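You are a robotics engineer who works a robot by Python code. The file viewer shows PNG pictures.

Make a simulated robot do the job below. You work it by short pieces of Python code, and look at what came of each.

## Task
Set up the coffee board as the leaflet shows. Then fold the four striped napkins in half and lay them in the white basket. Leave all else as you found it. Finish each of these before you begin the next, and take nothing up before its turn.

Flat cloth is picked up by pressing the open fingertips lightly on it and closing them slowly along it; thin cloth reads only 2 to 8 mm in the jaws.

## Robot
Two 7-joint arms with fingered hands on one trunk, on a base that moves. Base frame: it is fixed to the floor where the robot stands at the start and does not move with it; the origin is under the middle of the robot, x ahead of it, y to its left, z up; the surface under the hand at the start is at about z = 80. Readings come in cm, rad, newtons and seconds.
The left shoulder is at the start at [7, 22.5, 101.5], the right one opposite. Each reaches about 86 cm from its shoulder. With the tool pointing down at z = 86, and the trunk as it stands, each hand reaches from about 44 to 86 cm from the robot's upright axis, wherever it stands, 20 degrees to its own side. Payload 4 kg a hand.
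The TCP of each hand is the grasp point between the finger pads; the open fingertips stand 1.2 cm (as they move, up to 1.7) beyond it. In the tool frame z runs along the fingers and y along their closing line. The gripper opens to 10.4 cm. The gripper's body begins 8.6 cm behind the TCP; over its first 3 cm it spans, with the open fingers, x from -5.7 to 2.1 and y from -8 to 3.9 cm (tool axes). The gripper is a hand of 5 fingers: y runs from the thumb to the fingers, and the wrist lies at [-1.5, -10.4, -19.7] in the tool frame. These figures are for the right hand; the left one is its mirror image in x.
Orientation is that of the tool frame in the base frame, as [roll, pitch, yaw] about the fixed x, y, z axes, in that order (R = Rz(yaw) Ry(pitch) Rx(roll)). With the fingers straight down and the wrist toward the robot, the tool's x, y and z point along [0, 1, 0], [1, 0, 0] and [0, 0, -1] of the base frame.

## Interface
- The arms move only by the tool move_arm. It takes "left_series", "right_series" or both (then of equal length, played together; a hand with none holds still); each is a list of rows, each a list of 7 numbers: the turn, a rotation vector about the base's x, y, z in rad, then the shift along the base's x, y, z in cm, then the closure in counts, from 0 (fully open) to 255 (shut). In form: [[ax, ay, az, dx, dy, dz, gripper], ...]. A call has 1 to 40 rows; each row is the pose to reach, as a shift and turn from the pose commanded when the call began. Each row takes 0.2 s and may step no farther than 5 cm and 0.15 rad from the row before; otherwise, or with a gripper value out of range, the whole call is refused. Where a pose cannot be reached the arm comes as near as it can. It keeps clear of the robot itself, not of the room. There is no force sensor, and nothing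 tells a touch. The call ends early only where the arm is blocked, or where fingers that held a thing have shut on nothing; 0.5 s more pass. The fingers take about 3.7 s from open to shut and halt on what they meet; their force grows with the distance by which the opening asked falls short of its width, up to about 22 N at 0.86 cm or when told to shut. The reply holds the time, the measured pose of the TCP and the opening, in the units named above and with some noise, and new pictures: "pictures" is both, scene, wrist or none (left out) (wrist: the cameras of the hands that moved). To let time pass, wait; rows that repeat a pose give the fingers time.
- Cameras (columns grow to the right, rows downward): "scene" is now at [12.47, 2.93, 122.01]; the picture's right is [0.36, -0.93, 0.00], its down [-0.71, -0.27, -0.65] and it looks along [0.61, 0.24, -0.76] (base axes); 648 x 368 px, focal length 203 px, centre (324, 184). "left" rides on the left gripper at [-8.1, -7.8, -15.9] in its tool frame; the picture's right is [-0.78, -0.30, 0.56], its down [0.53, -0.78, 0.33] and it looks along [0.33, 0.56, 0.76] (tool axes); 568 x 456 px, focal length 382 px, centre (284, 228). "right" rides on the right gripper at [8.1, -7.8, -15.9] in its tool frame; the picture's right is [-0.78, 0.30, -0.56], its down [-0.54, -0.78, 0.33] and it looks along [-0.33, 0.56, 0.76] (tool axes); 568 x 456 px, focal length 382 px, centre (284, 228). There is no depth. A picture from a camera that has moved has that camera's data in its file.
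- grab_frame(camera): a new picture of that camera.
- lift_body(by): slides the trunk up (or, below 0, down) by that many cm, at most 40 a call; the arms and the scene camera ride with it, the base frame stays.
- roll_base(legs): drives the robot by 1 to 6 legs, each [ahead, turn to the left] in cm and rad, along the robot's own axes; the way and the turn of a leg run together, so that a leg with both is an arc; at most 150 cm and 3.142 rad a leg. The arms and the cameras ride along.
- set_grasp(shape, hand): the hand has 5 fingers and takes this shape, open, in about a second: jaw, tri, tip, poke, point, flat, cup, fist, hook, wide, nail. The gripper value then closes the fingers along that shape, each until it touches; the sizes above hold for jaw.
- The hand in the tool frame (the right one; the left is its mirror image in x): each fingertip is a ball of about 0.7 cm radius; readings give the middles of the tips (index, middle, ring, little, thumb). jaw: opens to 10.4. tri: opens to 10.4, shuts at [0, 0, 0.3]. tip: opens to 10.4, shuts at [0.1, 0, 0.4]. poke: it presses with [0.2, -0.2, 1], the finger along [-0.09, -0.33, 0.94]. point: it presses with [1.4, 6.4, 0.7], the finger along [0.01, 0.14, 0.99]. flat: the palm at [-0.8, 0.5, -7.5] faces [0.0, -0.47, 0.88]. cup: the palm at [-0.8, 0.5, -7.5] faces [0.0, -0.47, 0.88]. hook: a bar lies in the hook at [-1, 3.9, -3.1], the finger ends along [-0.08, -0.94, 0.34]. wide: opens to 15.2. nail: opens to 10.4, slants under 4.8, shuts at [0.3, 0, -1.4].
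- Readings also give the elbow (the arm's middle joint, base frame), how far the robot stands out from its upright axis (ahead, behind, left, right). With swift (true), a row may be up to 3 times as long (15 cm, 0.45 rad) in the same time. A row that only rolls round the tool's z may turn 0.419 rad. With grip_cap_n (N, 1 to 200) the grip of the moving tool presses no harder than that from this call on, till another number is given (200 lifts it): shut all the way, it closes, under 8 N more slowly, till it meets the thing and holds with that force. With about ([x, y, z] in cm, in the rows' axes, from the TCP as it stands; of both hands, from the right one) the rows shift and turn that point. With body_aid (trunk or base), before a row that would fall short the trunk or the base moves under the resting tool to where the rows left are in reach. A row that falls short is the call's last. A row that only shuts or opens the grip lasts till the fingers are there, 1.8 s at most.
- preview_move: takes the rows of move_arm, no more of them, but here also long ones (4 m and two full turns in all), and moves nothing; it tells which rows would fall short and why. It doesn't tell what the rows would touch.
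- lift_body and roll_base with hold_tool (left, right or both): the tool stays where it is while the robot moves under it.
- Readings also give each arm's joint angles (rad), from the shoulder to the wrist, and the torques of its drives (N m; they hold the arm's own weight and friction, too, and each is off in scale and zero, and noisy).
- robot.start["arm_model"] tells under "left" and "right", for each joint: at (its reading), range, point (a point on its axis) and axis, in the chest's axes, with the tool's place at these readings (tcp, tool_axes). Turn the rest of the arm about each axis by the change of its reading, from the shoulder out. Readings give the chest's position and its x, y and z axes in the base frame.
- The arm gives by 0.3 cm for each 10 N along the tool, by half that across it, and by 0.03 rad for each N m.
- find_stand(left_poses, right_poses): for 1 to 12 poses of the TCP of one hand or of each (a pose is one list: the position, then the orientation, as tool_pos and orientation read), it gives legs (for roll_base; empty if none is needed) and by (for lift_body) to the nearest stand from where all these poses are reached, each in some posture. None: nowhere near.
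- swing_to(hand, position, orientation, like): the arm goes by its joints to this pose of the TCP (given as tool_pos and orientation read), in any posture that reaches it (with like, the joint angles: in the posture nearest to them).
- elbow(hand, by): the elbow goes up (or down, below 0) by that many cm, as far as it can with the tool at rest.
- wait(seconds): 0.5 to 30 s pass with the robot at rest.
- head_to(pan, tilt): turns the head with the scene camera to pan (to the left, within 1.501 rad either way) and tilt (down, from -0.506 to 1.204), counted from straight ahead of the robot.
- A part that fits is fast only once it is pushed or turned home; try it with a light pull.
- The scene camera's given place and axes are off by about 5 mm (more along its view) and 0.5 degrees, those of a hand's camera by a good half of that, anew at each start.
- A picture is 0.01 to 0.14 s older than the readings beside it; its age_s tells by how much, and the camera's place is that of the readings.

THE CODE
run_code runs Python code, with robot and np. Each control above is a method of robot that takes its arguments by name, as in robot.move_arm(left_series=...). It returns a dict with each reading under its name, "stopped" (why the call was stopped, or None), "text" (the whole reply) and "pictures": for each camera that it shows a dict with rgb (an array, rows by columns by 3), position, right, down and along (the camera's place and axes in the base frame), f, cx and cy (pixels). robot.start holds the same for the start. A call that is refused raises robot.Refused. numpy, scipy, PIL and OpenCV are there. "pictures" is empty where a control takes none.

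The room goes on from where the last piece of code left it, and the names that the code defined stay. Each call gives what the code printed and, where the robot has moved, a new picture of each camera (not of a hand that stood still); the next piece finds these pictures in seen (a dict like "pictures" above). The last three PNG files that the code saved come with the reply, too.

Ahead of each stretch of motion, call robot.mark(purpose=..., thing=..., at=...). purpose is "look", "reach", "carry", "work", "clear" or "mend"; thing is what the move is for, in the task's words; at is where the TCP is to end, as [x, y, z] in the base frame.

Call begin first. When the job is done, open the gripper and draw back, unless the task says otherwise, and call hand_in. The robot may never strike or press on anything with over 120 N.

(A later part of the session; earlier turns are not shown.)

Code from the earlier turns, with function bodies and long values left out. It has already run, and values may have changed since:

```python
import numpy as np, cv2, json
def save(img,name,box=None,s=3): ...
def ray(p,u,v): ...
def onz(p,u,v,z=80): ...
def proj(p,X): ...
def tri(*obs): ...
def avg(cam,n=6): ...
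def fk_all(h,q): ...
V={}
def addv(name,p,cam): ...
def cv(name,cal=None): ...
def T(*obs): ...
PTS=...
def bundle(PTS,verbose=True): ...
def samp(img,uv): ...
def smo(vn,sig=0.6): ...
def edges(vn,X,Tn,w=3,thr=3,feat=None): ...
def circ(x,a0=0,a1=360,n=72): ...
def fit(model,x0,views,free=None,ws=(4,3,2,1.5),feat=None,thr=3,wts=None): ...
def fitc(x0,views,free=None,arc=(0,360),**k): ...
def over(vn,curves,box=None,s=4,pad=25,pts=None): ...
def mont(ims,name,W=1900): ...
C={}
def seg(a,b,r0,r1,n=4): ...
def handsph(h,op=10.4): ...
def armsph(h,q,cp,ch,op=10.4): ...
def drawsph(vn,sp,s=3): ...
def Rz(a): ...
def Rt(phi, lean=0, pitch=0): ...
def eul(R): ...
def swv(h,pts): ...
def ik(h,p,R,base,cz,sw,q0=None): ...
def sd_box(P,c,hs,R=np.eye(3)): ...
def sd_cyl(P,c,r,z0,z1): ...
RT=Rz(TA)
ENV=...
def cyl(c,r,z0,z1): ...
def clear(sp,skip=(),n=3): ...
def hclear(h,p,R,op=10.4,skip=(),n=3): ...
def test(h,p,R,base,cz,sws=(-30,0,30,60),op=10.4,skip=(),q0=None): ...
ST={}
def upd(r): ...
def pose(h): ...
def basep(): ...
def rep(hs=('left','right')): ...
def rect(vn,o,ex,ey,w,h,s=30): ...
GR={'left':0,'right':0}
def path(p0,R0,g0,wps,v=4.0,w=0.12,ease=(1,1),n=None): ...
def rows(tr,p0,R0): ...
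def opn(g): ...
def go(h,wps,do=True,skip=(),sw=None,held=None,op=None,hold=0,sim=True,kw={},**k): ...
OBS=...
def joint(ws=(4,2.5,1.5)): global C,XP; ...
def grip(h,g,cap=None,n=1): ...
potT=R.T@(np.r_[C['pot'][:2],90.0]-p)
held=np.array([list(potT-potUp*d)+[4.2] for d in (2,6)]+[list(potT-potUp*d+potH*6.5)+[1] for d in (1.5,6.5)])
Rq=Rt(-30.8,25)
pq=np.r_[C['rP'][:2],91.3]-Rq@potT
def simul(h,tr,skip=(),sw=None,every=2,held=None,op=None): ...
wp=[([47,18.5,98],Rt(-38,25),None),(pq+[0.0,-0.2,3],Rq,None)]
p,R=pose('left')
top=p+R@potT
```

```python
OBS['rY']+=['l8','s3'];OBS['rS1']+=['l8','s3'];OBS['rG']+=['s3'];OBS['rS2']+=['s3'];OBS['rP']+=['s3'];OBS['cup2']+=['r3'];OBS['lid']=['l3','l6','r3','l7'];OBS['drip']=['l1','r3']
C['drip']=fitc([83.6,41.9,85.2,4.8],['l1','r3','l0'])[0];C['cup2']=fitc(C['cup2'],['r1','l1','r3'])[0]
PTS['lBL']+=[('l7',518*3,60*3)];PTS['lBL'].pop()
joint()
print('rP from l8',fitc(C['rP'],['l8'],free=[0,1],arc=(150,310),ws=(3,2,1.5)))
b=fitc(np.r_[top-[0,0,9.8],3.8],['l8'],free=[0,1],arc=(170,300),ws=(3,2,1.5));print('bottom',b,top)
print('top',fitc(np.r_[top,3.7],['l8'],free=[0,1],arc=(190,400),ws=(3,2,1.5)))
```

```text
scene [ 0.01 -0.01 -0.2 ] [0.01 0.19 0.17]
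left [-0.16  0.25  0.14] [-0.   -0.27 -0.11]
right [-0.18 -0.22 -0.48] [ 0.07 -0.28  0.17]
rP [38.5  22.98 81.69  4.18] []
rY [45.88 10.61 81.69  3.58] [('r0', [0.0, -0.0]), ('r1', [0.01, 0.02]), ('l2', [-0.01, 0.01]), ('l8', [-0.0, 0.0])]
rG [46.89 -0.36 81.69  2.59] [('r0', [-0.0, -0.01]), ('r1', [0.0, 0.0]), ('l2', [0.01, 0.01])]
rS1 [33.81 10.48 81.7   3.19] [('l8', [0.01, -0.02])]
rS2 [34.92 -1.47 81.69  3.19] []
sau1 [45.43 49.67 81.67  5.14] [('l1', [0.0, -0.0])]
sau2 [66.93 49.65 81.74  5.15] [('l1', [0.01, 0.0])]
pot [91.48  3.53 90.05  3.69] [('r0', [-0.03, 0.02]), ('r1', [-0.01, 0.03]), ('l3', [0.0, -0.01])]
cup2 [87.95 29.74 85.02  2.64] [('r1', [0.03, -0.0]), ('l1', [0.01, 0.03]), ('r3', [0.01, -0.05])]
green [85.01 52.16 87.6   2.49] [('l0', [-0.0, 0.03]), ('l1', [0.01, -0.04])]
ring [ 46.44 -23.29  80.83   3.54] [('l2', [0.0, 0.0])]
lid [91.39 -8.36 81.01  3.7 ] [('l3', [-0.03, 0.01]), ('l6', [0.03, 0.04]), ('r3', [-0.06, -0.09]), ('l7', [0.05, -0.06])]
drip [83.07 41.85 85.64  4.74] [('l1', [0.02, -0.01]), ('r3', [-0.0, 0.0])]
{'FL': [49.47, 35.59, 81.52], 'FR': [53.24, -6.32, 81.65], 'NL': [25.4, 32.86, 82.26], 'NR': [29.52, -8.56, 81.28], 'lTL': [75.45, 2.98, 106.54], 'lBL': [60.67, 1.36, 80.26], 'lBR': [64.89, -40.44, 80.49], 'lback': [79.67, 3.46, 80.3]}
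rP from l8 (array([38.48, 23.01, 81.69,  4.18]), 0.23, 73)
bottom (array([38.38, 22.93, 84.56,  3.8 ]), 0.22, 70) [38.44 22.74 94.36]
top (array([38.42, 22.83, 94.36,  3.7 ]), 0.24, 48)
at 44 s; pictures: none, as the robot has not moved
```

```python
p,R=pose('left')
tgt=np.array([p[0]+0.10,p[1]+0.08,88.65])
go('left',[(tgt+[0,0,1.2],Rq,None),(tgt,Rq,None)],v=0.9,sim=False)
addv('l9',avg('left',4),'left')
p,R=pose('left');top=p+R@potT
mont([over('l9',[circ(np.r_[top,3.7],n=36)[0],circ(C['rP'],n=48)[0]],box=[200,170,520,430],s=5)],'m.png')
```

```text
off [ 0.04 -0.11  0.38] [ 0.07 -0.62 -0.08]
t 45.1 stopped None base [ 4.43 25.77 -0.19] cz 135.33
left [38.49 22.56 89.03] phi -30.9 z [ 0.23  0.36 -0.9 ] w 6.88 q [ 0.05  0.24 -1.13  1.97 -0.6  -1.56  0.6 ] elb [19.2, 51.9, 102.9] sw -78
   tq [2.32, -0.87, 1.21, 3.76, -0.18, 0.1, 0.12] [(4.8, 'post', 30), (6.3, 'board', 5), (7.9, 'table', 5)]
at 45 s; pictures: scene, left, m.png
```

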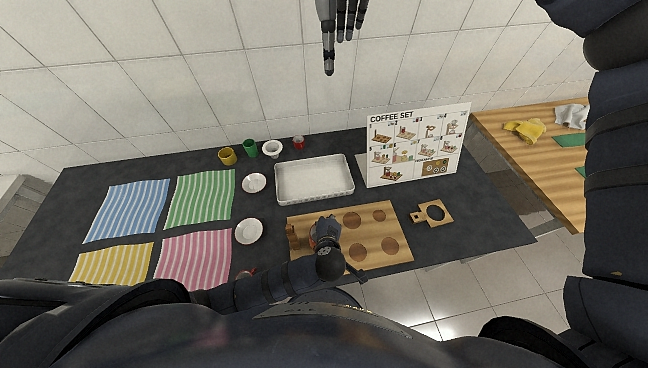

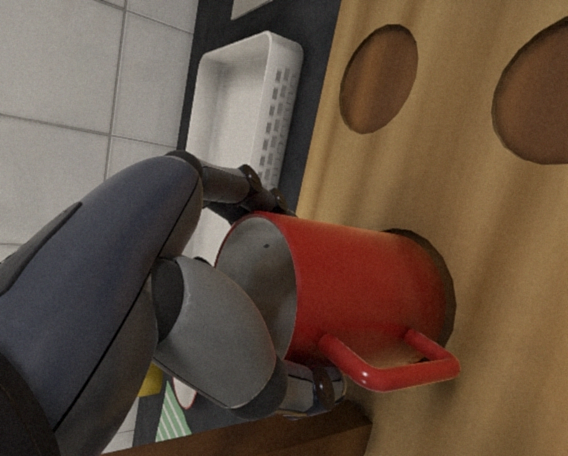

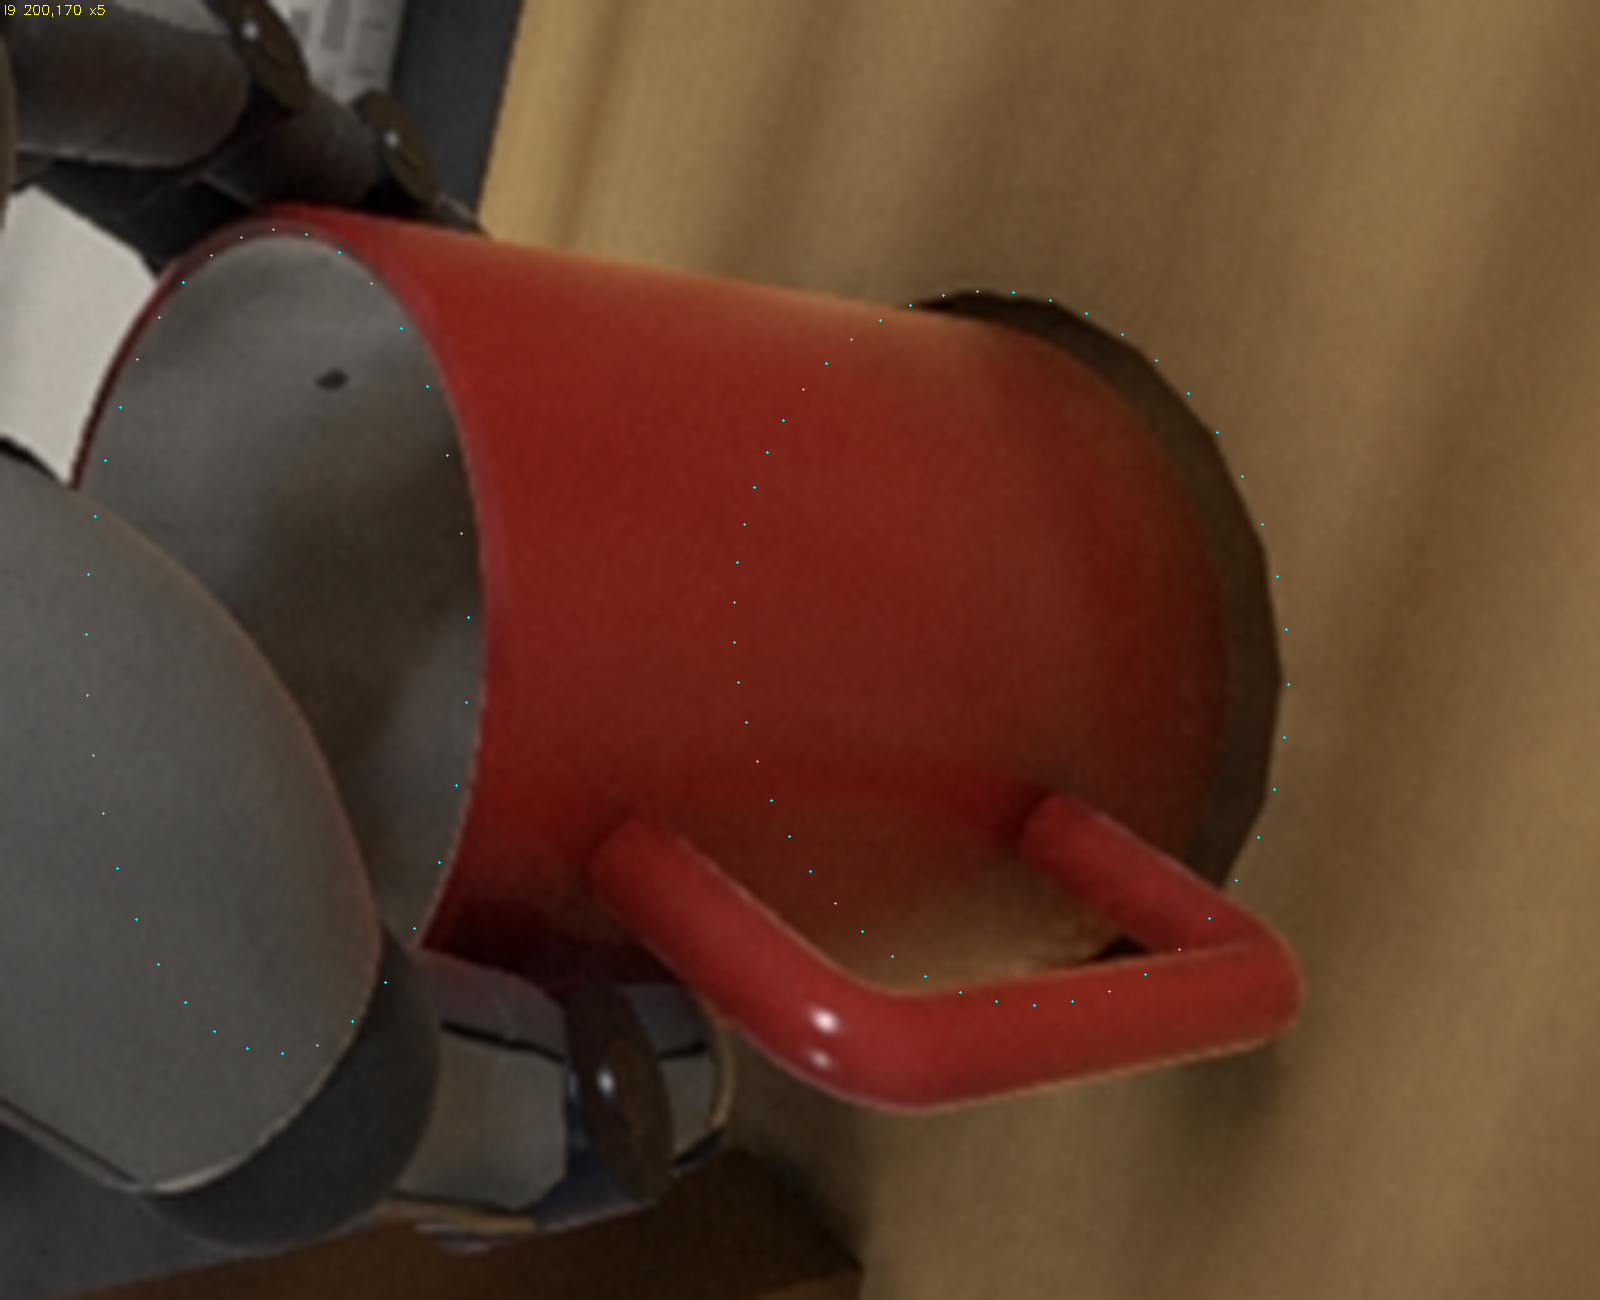

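```python
red=lambda pr:(pr[...,0]-pr[...,1])*1.0
def arcfor(vn,c,half=55,far=False):
    d=cv(vn)['position']-np.array(c[:3]);a=np.degrees(np.arctan2(d[1],d[0]))+(180 if far else 0);return a-half,a+half
pc=C['pot']
for vs in (['l3'],['l4'],['r0'],['r1'],['l3','l4','r0','r1']):
    x=fit(lambda x,vn:circ(x,*arcfor(vn,x,70)),[pc[0],pc[1],80.4,3.7],vs,free=[2,3],feat=red,thr=1.5,ws=(6,4,2));print(vs,x)
bz=x[0]
# recess depth
for n,vn in [('rY','l8'),('rY','l9'),('rS1','l9')]:
    print(n,fit(lambda x,vn:circ(x,*arcfor(vn,x,60,True)),C[n]-[0,0,0.35,0],[vn],free=[2],ws=(2,1.5),thr=1))
print('rim',fitc(np.r_[top,3.69],['l9'],free=[0,1],arc=(190,400),ws=(4,2,1.5)),fitc(np.r_[top,3.69],['l9'],free=[0,1,2],arc=(190,400),ws=(4,2,1.5)))
for z in (bz[2]+1.2,bz[2]+1.5):
    print('bottom',fit(lambda x,vn:circ(x,*arcfor(vn,x,70)),[38.5,23,z,bz[3]],['l9'],free=[0,1],feat=red,thr=1.5,ws=(6,4,2)))
mont([over(v,[circ(bz,n=48)[0]],s=5) for v in ['l3','l4','r0']]+[over('l9',[circ(C['rY'],n=36)[0],circ(C['rY']-[0,0,0.35,0],n=36)[0]],s=6)],'m.png')
```

```text
['l3'] (array([91.48,  3.53, 80.27,  3.98]), 0.12, 65)
['l4'] (array([91.48,  3.53, 81.  ,  4.  ]), 0.29, 23)
['r0'] (array([91.48,  3.53, 80.13,  3.9 ]), 0.12, 74)
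['r1'] (array([91.48,  3.53, 80.08,  3.86]), 0.15, 74)
['l3', 'l4', 'r0', 'r1'] (array([91.48,  3.53, 80.17,  3.94]), 0.16, 260)
rY (array([45.88, 10.61, 81.34,  3.58]), 0.15, 46)
rY (array([45.88, 10.61, 81.44,  3.58]), 0.17, 59)
rS1 (array([33.81, 10.48, 81.4 ,  3.19]), 0.42, 42)
rim (array([38.29, 22.66, 91.56,  3.69]), 0.24, 42) (array([38.44, 22.7 , 91.46,  3.69]), 0.23, 43)
bottom (array([38.56, 22.95, 81.37,  3.94]), 0.48, 62)
bottom (array([38.42, 22.83, 81.67,  3.94]), 0.42, 63)
at 45 s; pictures: m.png
```

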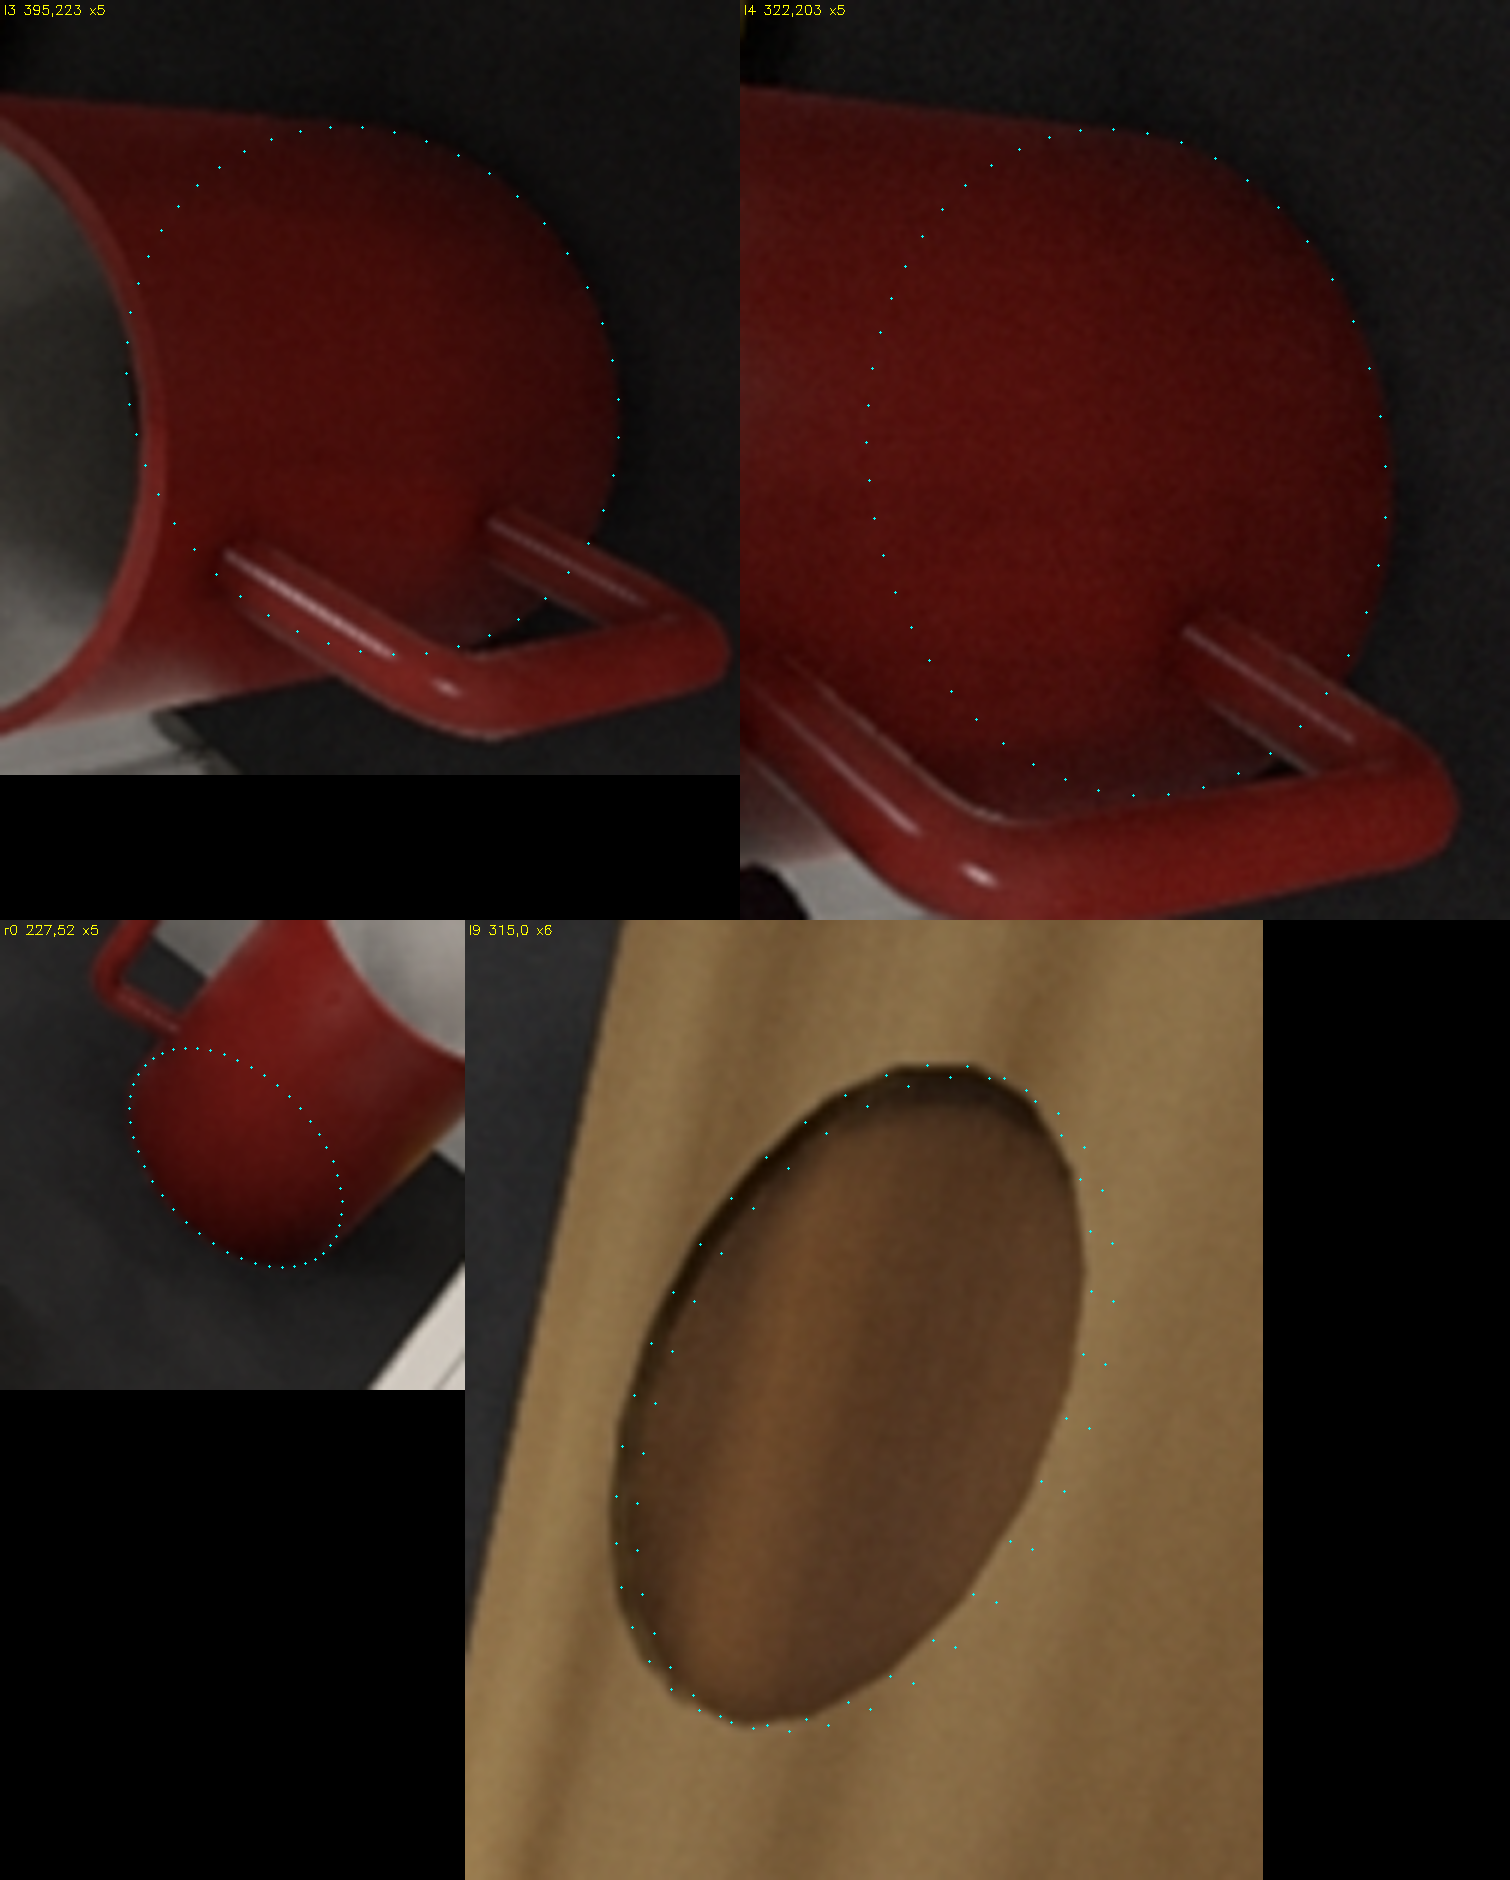

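```python
rf=lambda pr:200*(pr[...,0]-pr[...,1])/(pr.sum(-1)+20)
out=[]
for z in (81.45,81.7):
    x=fit(lambda x,vn:circ(x,*arcfor(vn,x,60)),[38.7,23.3,z,3.94],['l9'],free=[0,1],feat=rf,thr=1.5,ws=(5,3,2));print(x);out.append(x[0])
print(fit(lambda x,vn:circ(x,*arcfor(vn,x,60)),[38.45,23,84.5,3.94],['l8'],free=[0,1],feat=rf,thr=1.5,ws=(5,3,2)))
print(fit(lambda x,vn:circ(x,*arcfor(vn,x,60)),[91.5,3.5,80.17,3.94],['l4'],free=[0,1],feat=rf,thr=1.5,ws=(5,3,2)))
print(fit(lambda x,vn:circ(x,*arcfor(vn,x,80)),C['rP'],['l9'],free=[0,1],ws=(3,2)),cv('l9')['position'])
mont([over('l9',[circ(out[1],n=72)[0],circ(C['rP'],n=72)[0]],box=[340,210,480,390],s=7),over('l9',[circ([38.5,22.98,81.7,3.94],n=72)[0]],box=[340,210,480,390],s=6)],'m.png')
```

```text
(array([38.46, 23.38, 81.45,  3.94]), 0.57, 38)
(array([38.91, 23.19, 81.7 ,  3.94]), 0.26, 66)
(array([38.6 , 22.94, 84.5 ,  3.94]), 0.29, 61)
(array([91.49,  3.64, 80.17,  3.94]), 0.25, 69)
(array([38.6 , 23.04, 81.69,  4.18]), 0.19, 60) [24.55 14.87 99.91]
at 45 s; pictures: m.png
```

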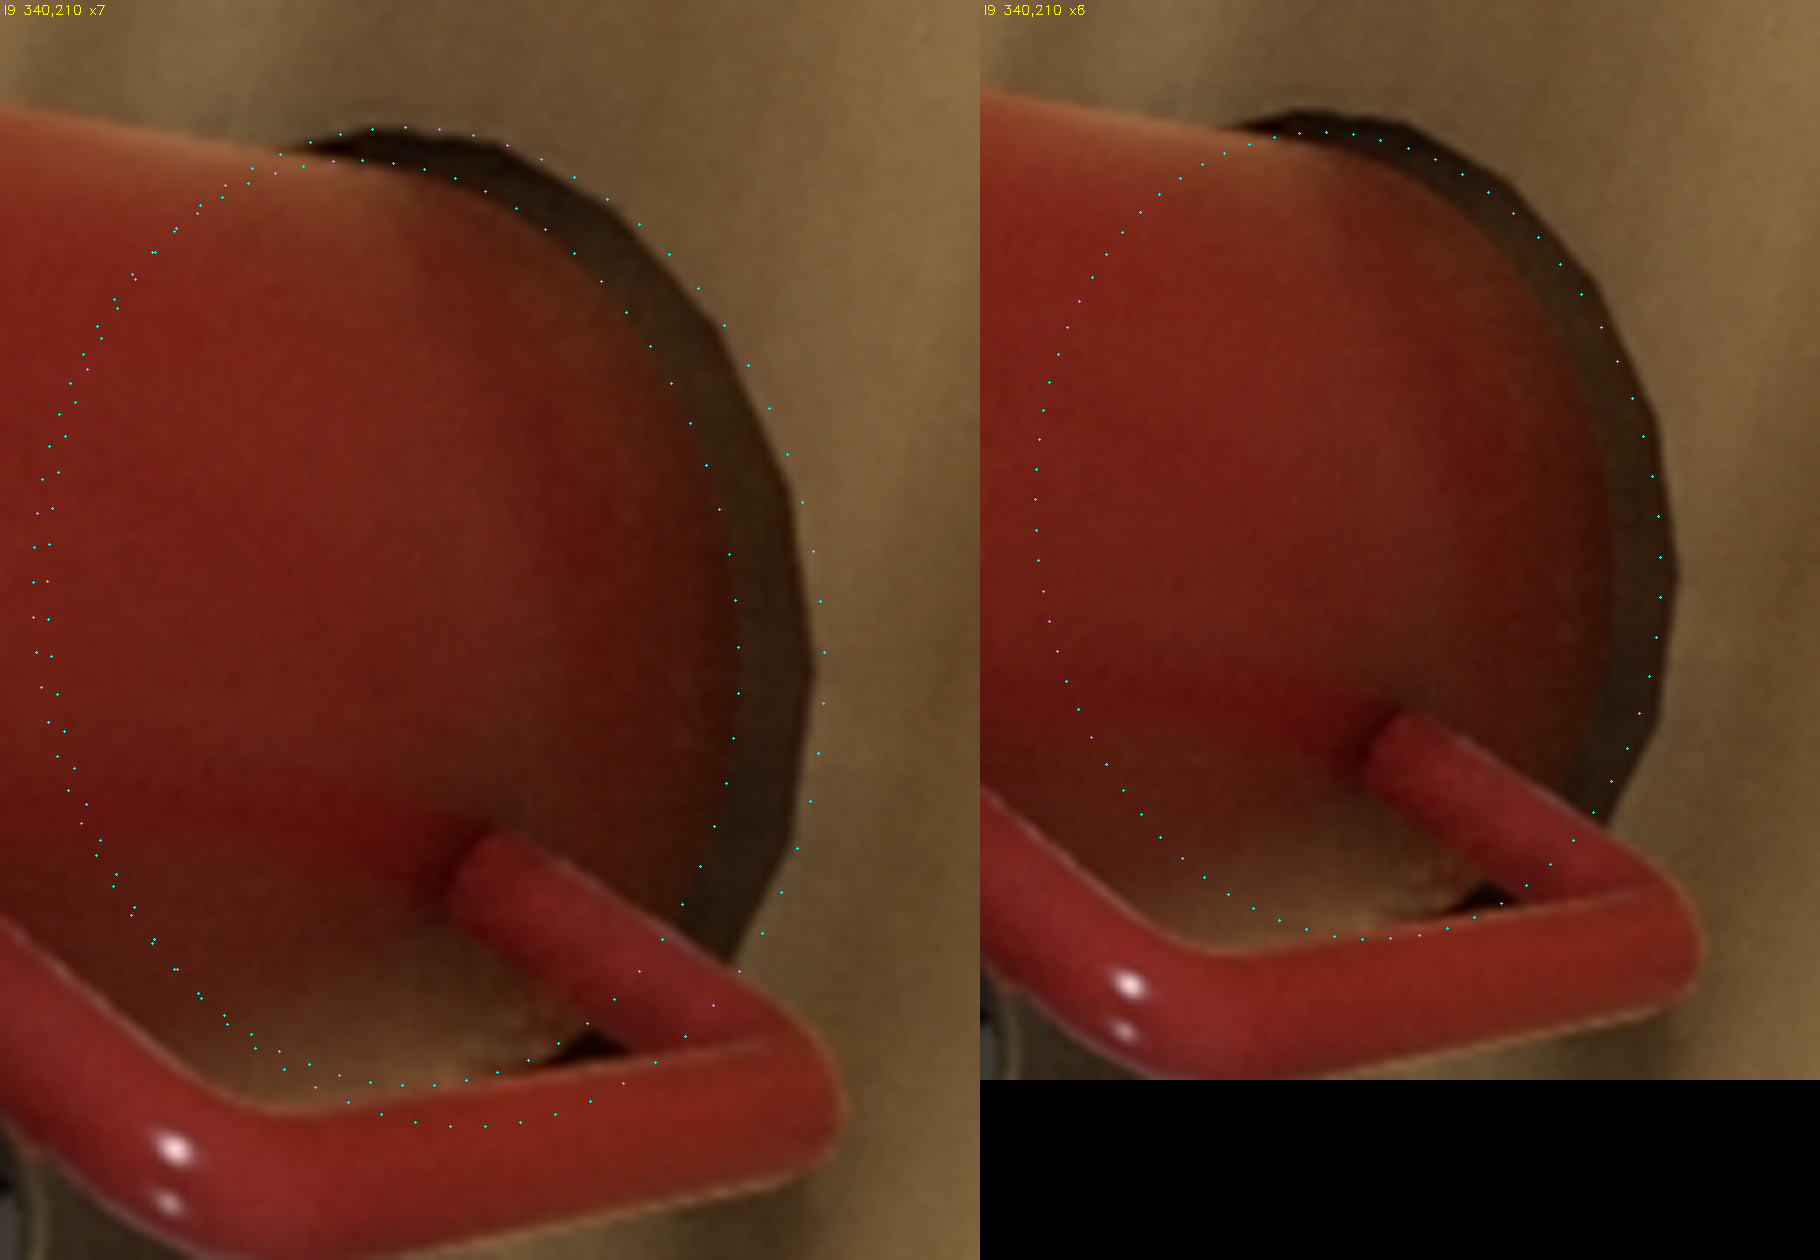

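```python
def rel(h,ds,g=None,**kw):
    rw=[[0,0,0]+list(d)+[GR[h] if g is None else g] if len(d)==3 else list(d)+[GR[h] if g is None else g] for d in ds]
    r=upd(robot.move_arm(**{h+'_series':rw},**kw));rep([h]);return r
rel('left',[(-0.1,-0.03,0.5),(-0.32,-0.09,0.55),(-0.32,-0.09,0.3),(-0.32,-0.09,0.0)])
addv('l10',avg('left',4),'left')
for z in (81.4,81.7):
    x=fit(lambda x,vn:circ(x,*arcfor(vn,x,60)),[38.6,23.1,z,3.94],['l10'],free=[0,1],feat=rf,thr=1.5,ws=(5,3,2));print(x)
mont([over('l10',[circ(C['rP'],n=72)[0]],box=[340,210,480,390],s=6)],'m.png')
```

```text
t 46.4 stopped None base [ 4.5  25.81 -0.19] cz 135.32
left [38.17 22.59 88.82] phi -30.8 z [ 0.22  0.37 -0.9 ] w 6.88 q [ 0.04  0.23 -1.14  1.97 -0.6  -1.56  0.6 ] elb [18.9, 51.9, 102.9] sw -78
   tq [3.17, -2.15, 1.08, 5.15, -0.51, 0.51, 0.14] [(4.9, 'post', 30), (6.1, 'board', 5), (7.7, 'table', 5)]
(array([38.62, 23.02, 81.4 ,  3.94]), 0.43, 67)
(array([38.44, 22.93, 81.7 ,  3.94]), 0.3, 64)
at 46 s; pictures: scene, left, m.png
```

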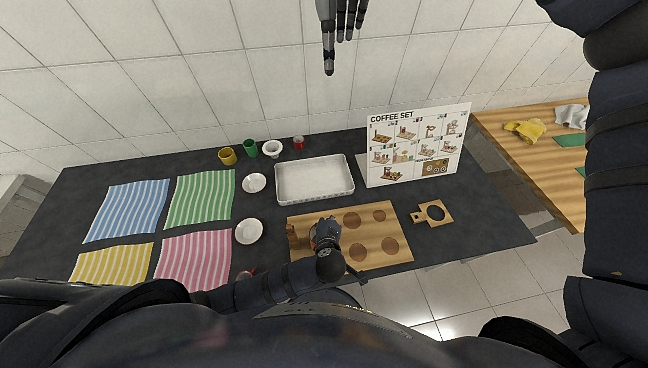

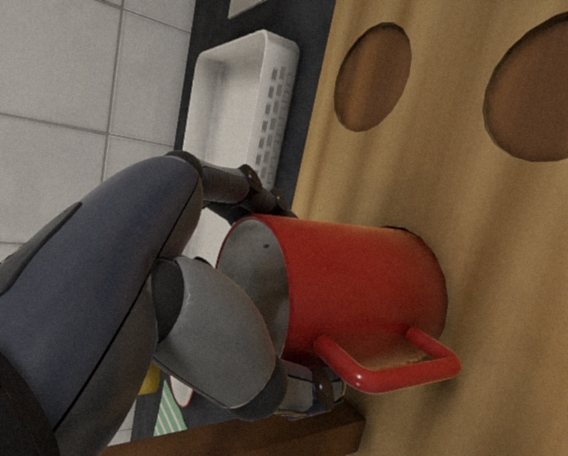

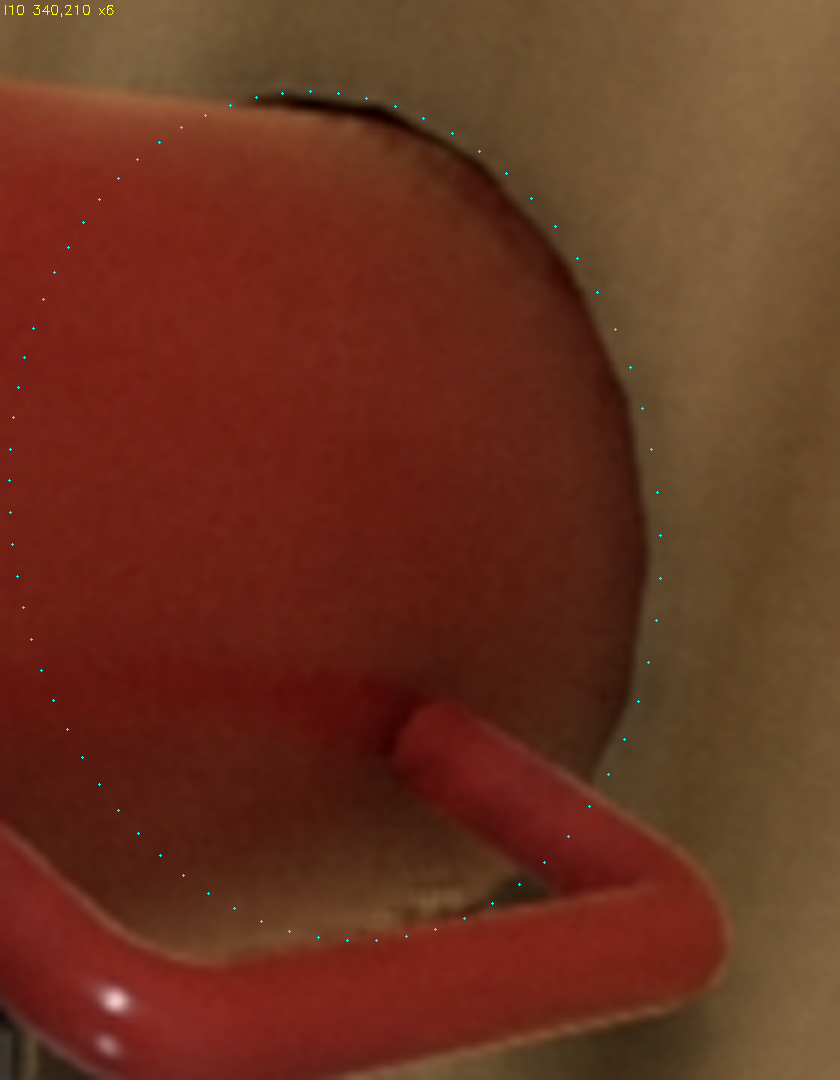

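```python
robot.mark(purpose='clear',thing='red pot',at=[38.2,22.6,95])
grip('left',0)
addv('l11',avg('left',4),'left')
print(fitc([38.5,23,91.3,3.69],['l11'],free=[0,1],arc=(190,400),ws=(4,2,1.5)))
ENV['pot']=cyl(C['rP'],4,81,91.4)
def topview(vn,c,half,z,s=40):
    return rect(vn,np.array([c[0]+half,c[1]+half,z]),np.array([0,-1.,0]),np.array([-1.,0,0]),2*half,2*half,s)
ims=[topview(vn,(45.5,-20),10,z,s=40) for vn,z in [('l2',82.4),('l2',80.9)]]
ims+=[cv2.resize(V['s0']['rgb'][195:265,425:525],None,fx=8,fy=8,interpolation=cv2.INTER_CUBIC),cv2.resize(V['l2']['rgb'][150:225,465:545],None,fx=9,fy=9,interpolation=cv2.INTER_CUBIC)]
mont(ims,'m.png')
```

```text
grip 0 w 9.89 [[-0.91, 5.7, 0.26], [0.96, 5.83, 0.34], [2.5, -0.57, -5.53], [3.57, -0.83, -6.26], [0.01, -5.84, 0.02]] [38.18, 22.59, 88.61] t 48.1 None
(array([38.52, 23.  , 91.3 ,  3.69]), 0.31, 59)
at 48 s; pictures: scene, left, m.png
```

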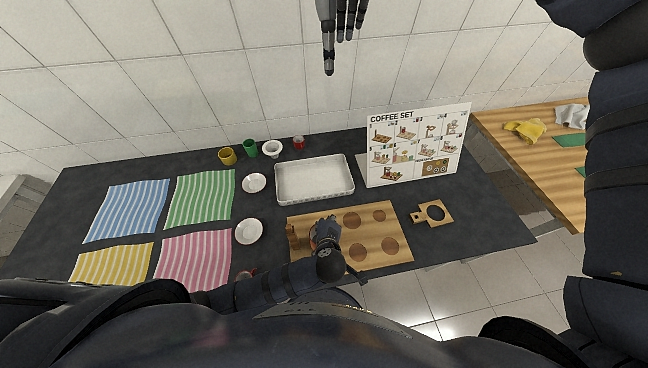

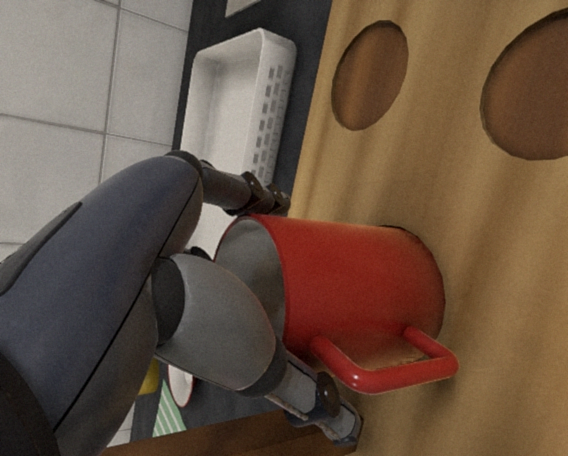

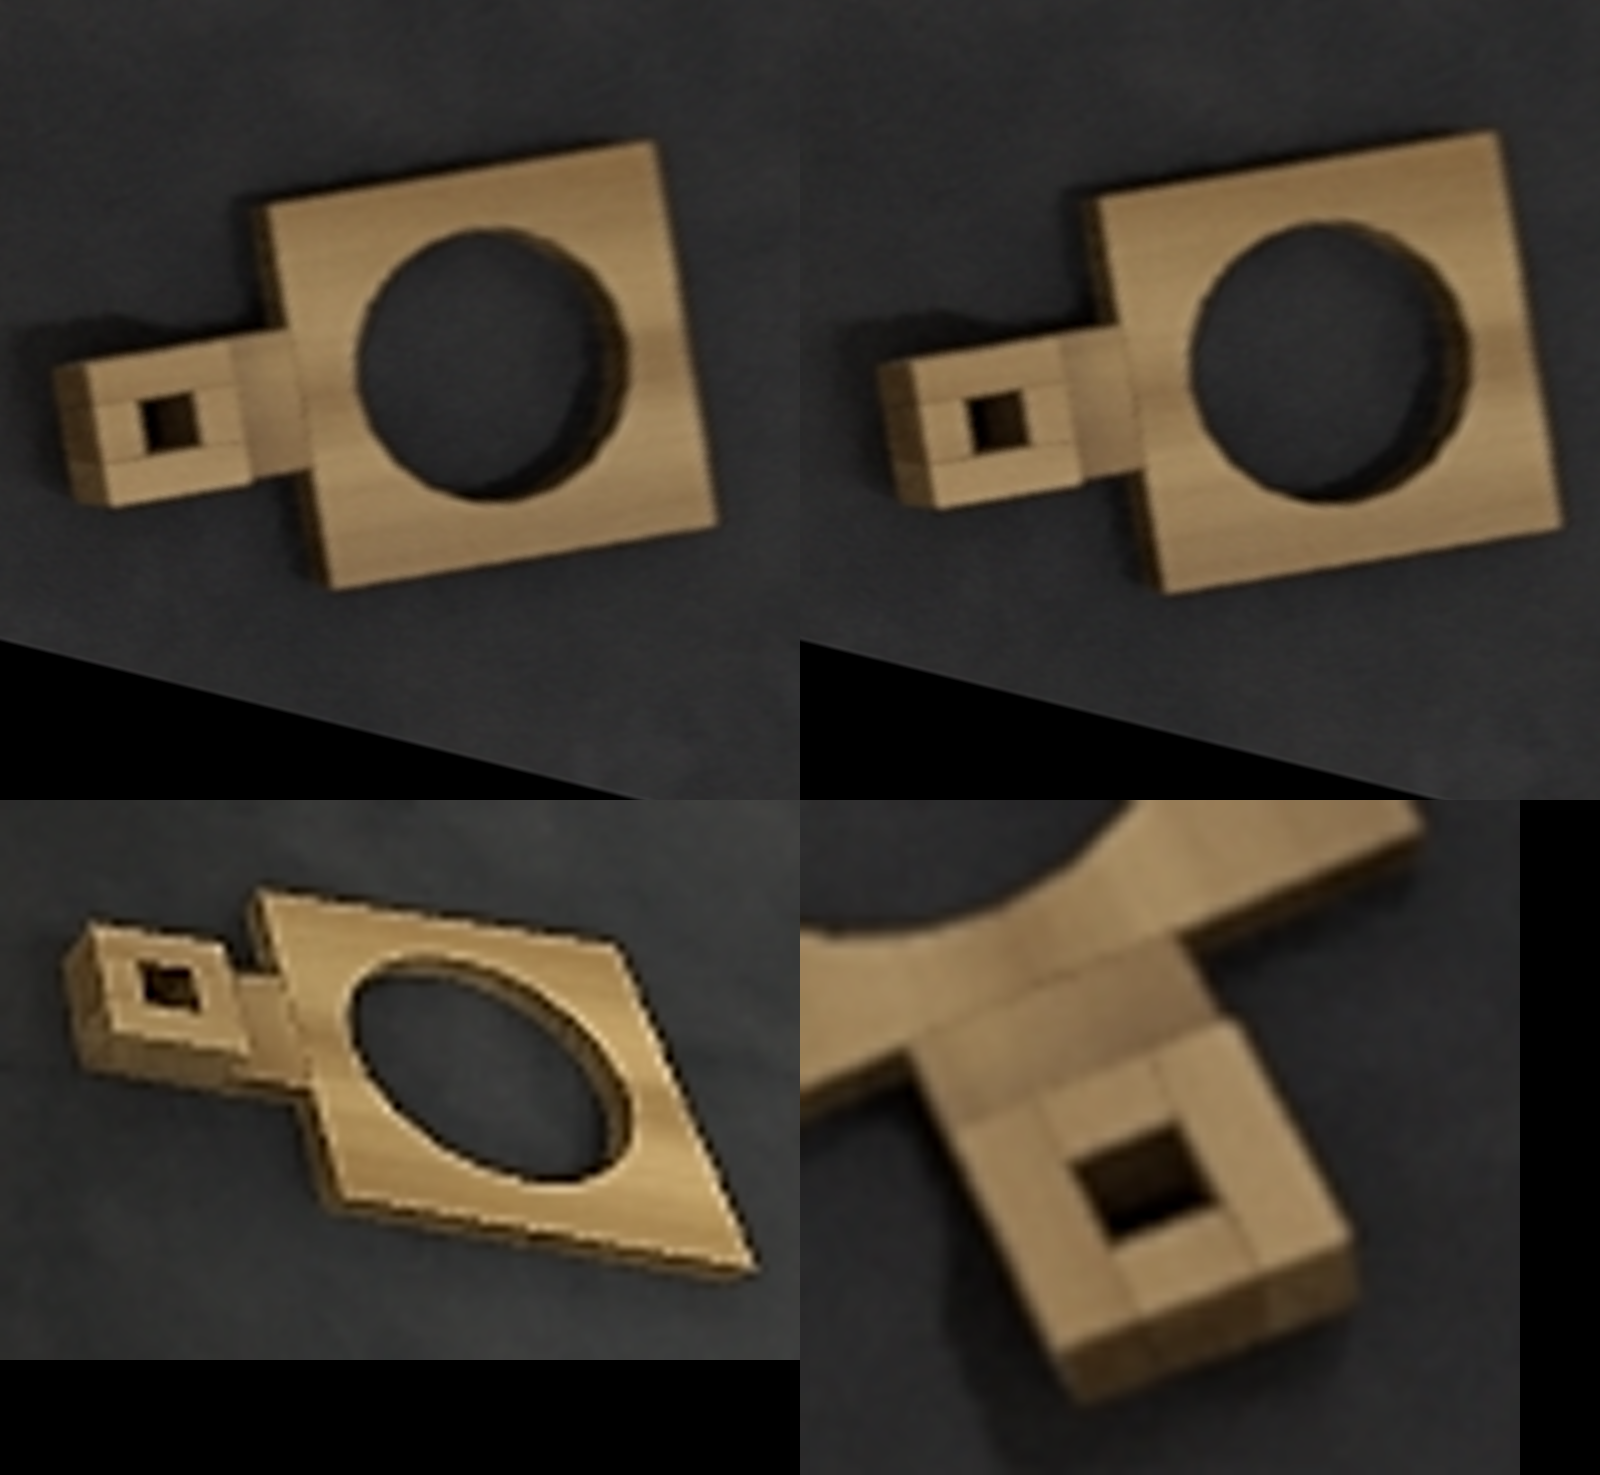

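```python
def line(a,b,n=10,m=0.12):
    a=np.array(a,float);b=np.array(b,float);t=np.linspace(m,1-m,n)[:,None];return a+(b-a)*t,np.tile((b-a)/np.linalg.norm(b-a),(n,1))
def cat(ls): return np.concatenate([l[0] for l in ls]),np.concatenate([l[1] for l in ls])
def sq(c,hx,z,hy=None,sides=(0,1,2,3),n=10):
    hy=hx if hy is None else hy
    P=[(c[0]+hx,c[1]-hy,z),(c[0]+hx,c[1]+hy,z),(c[0]-hx,c[1]+hy,z),(c[0]-hx,c[1]-hy,z)]  # sides: 0:+x 1:+y 2:-x 3:-y
    return [line(P[i],P[(i+1)%4],n) for i in sides]
def xf(m,R,t): return m[0]@R.T+t,m[1]@R.T
def holder_local(a,b,zc,d,s,zp,r=3.5):
    return cat(sq((0,0),a,zc,sides=(0,1,2))+sq((0,0),b,zc,n=6)+sq((0,-d),s,zp,sides=(0,2,3),n=14)+[line((s,-d+s,zp),(a,-d+s,zp),5),line((-s,-d+s,zp),(-a,-d+s,zp),5),circ([0,-d,zp,r],n=30)])
def hmodel(x,vn): return xf(holder_local(x[3],x[4],x[5],x[6],x[7],x[8],x[9]),Rz(x[2]),np.array([x[0],x[1],0]))
H,e,n=fit(hmodel,[44.9,-14.3,np.radians(9.5),1.85,0.73,82.4,8.8,5,80.9,3.5],['l2','s0','sA','s2','s3','s1'],ws=(3,2,1.2),wts={'l2':2});print(H,np.degrees(H[2]),e,n)
def post_local(t,zt,w,zs,vn,c,yaw):
    cam=Rz(-yaw)@(cv(vn)['position']-np.r_[c,0]);sx=np.sign(cam[0]);sy=np.sign(cam[1])
    ls=sq((0,0),t,zt,n=6)
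    ls+=[line((sx*t,-sy*t,zt),(sx*t,-sy*t,zs+0.3),6),line((-sx*t,sy*t,zt),(-sx*t,sy*t,zs+0.3),6)]
    ls+=[line((sx*w,-sy*w,zs),(sx*w,-sy*w,82),12),line((-sx*w,sy*w,zs),(-sx*w,sy*w,82),12),line((sx*w,sy*w,zs),(sx*w,-sy*w,zs),6),line((sx*w,sy*w,zs),(-sx*w,sy*w,zs),6)]
    return cat(ls)
def pmodel(x,vn): return xf(post_local(x[3],x[4],x[5],x[6],vn,x[:2],x[2]),Rz(x[2]),np.array([x[0],x[1],0]))
print(T(('l0',1029,265),('l1',1448,843)),T(('l0',917,368),('l1',1400,873)),T(('l0',1088,655),('l1',1455,975)),T(('l0',1287,497),('l1',1522,912)))
PO,e,n=fit(pmodel,[37.7,31.65,np.radians(5.2),0.65,101.8,1.2,99.4],['l0','l1'],ws=(8,5,3,2),thr=1);print(PO,np.degrees(PO[2]),e,n)
mont([over('l2',[hmodel(H,0)[0]],s=6,pad=10),over('l0',[pmodel(PO,'l0')[0]],s=4,pad=10),over('l1',[pmodel(PO,'l1')[0]],s=7,pad=10),over('s0',[pmodel(PO,'s0')[0]],s=7,pad=10)],'m.png')
```

```text
[ 44.94 -14.4    0.17   1.84   0.7   82.06   9.03   5.05  80.82   3.54] 9.601702023131 0.11 810
(array([ 38.34,  31.39, 101.61]), np.float64(0.3)) (array([ 38.23,  32.67, 101.58]), np.float64(0.7)) (array([36.13, 32.98, 99.22]), np.float64(0.4)) (array([36.93, 30.78, 98.39]), np.float64(3.4))
[ 37.71  31.59   0.11   0.71 101.58   1.27  99.86] 6.513313008106043 0.33 103
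at 48 s; pictures: m.png
```

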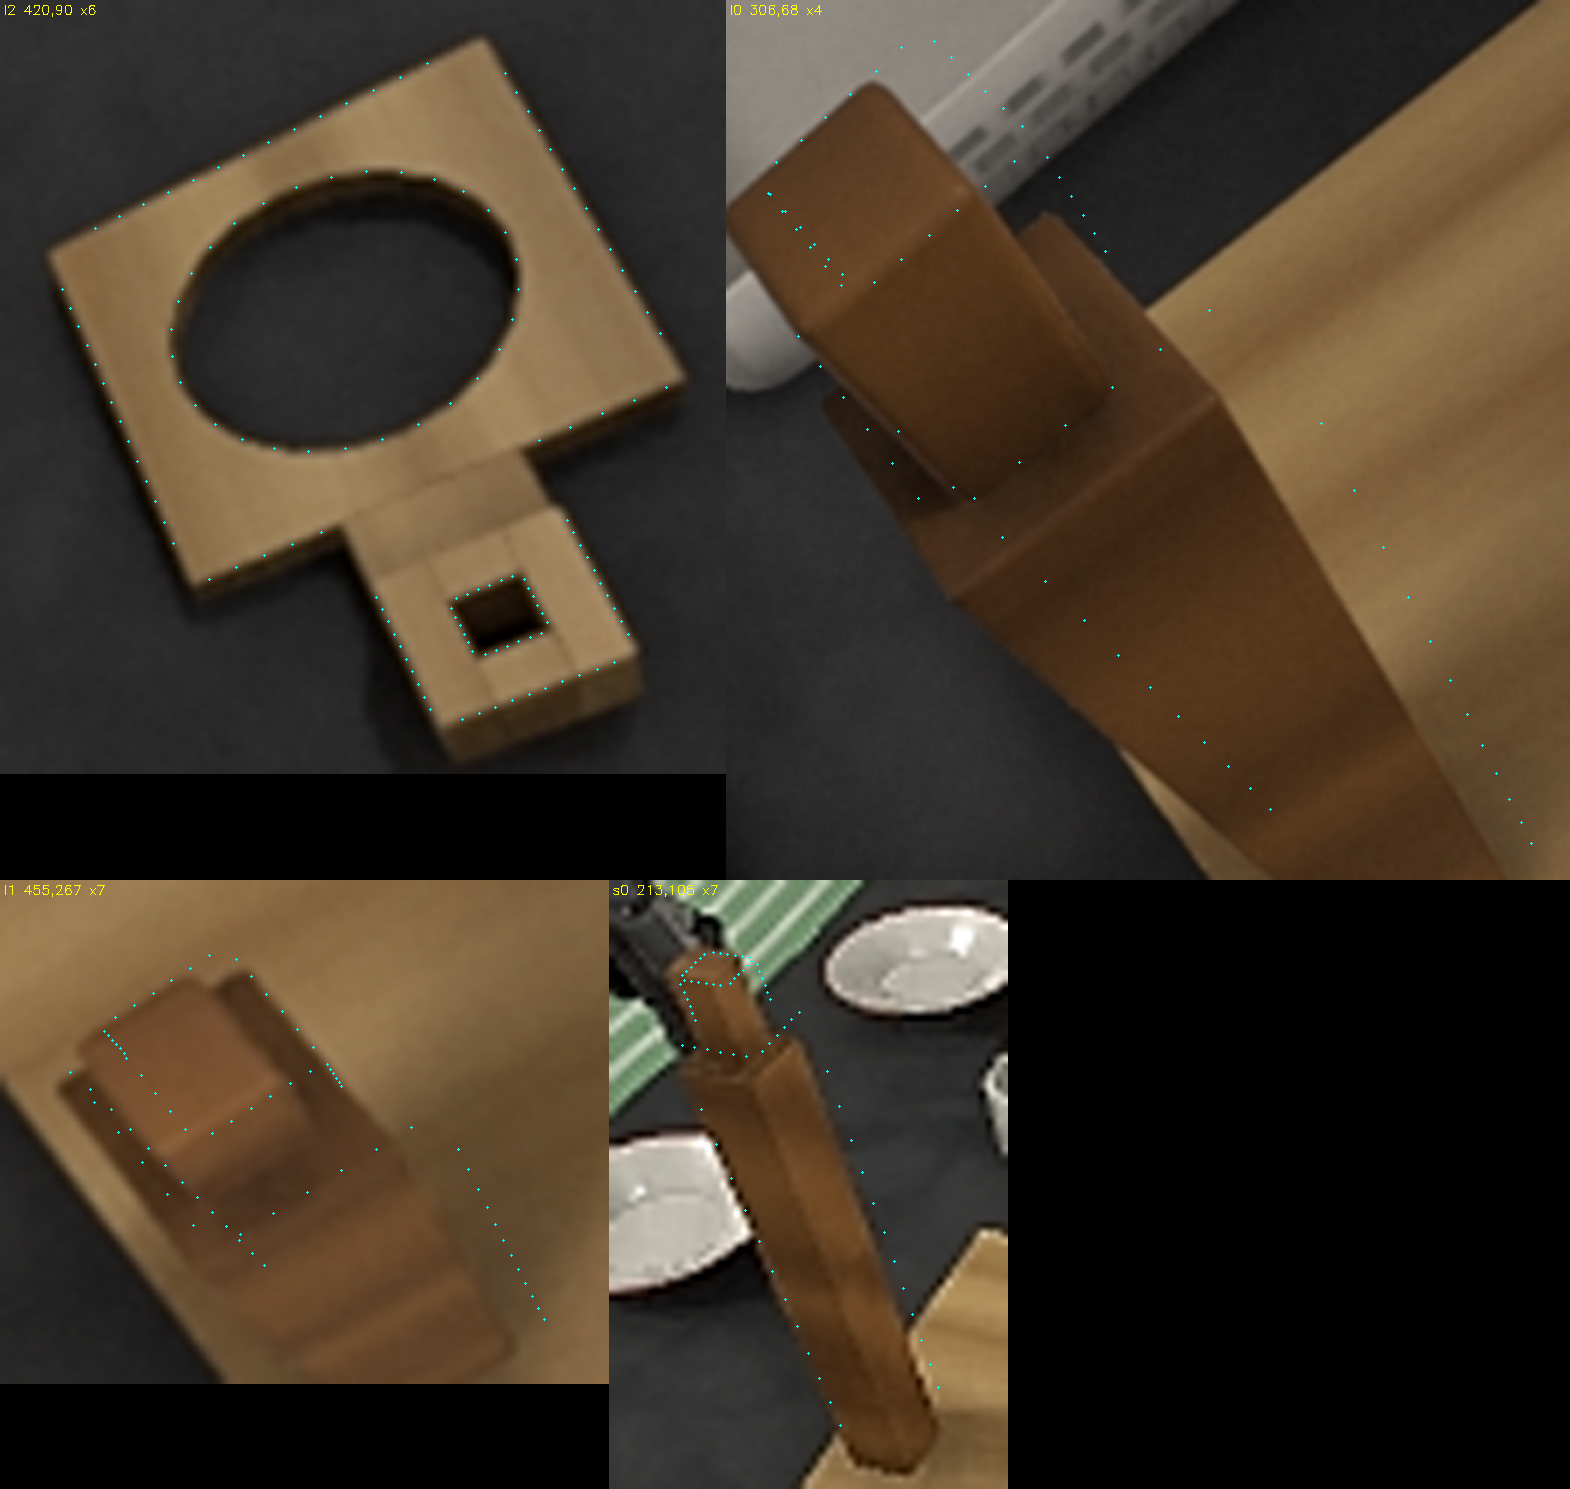

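```python
PO,e,n=fit(pmodel,[37.65,31.98,np.radians(5.2),0.64,101.6,1.15,99.5],['l0','l1'],ws=(10,6,3,2),thr=0.7);print(PO,np.degrees(PO[2]),e,n)
mont([over('l0',[pmodel(PO,'l0')[0]],s=3,pad=10),over('l1',[pmodel(PO,'l1')[0]],s=7,pad=10),over('s0',[pmodel(PO,'s0')[0]],s=7,pad=10)],'m.png')
ENV['post']=lambda P:sd_box(P,np.array([37.65,32,91]),[1.2,1.2,10.7],RT)
b,cz=basep()
for ph,ln in [(9.6,0),(9.6,20),(9.6,-15)]:
    print('pick',ph,ln);test('right',[44.94,-14.4,81.5],Rt(ph,ln),b,cz,sws=(-40,0),op=6)
    print('place');test('right',[37.65,32,101],Rt(5.2,ln),b,cz,sws=(-40,0),op=3.7,skip=('post',))
```

```text
[ 37.68  31.99   0.08   0.7  101.57   1.18  99.61] 4.504489145824008 0.25 126
pick 9.6 0
  sw -40 -12 err 0.1 [ 0.15  0.9  -0.69  1.57 -2.41  0.54 -2.98] [(0.5, 'table', 11), (5.5, 'board', 4), (11.1, 'leaflet', 14)]
  sw 0 0 err 0.0 [ 0.34  0.99 -0.99  1.56 -2.46  0.44 -2.75] [(0.5, 'table', 11), (5.5, 'board', 4), (11.1, 'leaflet', 14)]
place
  sw -40 -29 err 0.02 [ 0.94 -0.01 -1.67  2.04 -2.84  1.83 -1.56] [(9.3, 'pot', 17), (18.4, 'board', 11), (20.0, 'table', 11)]
  sw 0 0 err 0.0 [ 1.35 -0.1  -1.94  2.04 -2.53  1.63 -1.16] [(9.3, 'pot', 17), (18.4, 'board', 11), (20.0, 'table', 11)]
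pick 9.6 20
  sw -40 39 err 0.15 [ 1.06  0.99 -2.07  1.32 -2.84 -0.22 -1.69] [(-0.1, 'table', 17), (5.6, 'board', 5), (10.7, 'leaflet', 14)]
  sw 0 40 err 0.07 [ 1.07  0.99 -2.08  1.32 -2.84 -0.23 -1.69] [(-0.1, 'table', 17), (5.6, 'board', 5), (10.6, 'leaflet', 14)]
place
  sw -40 -17 err 0.15 [ 1.07  0.2  -1.79  2.17 -2.84  1.42 -1.24] [(8.4, 'pot', 17), (17.9, 'board', 17), (19.5, 'table', 17)]
  sw 0 0 err 0.0 [ 1.32  0.12 -1.99  2.17 -2.78  1.34 -0.98] [(8.4, 'pot', 17), (17.8, 'board', 17), (19.4, 'table', 17)]
pick 9.6 -15
  sw -40 -29 err 0.41 [-0.    0.72 -0.47  1.66 -2.84  0.72 -2.98] [(0.5, 'table', 5), (5.2, 'board', 3), (11.2, 'leaflet', 2)]
  sw 0 -28 err 0.44 [ 0.    0.73 -0.48  1.66 -2.84  0.71 -2.97] [(0.5, 'table', 5), (5.2, 'board', 3), (11.2, 'leaflet', 2)]
place
  sw -40 -20 err 0.07 [ 1.06 -0.18 -1.77  1.89 -2.69  1.99 -1.56] [(9.7, 'pot', 11), (18.3, 'board', 5), (19.9, 'table', 5)]
  sw 0 0 err 0.0 [ 1.33 -0.26 -1.93  1.89 -2.41  1.82 -1.29] [(9.7, 'pot', 11), (18.3, 'board', 5), (19.9, 'table', 5)]
at 48 s; pictures: m.png
```

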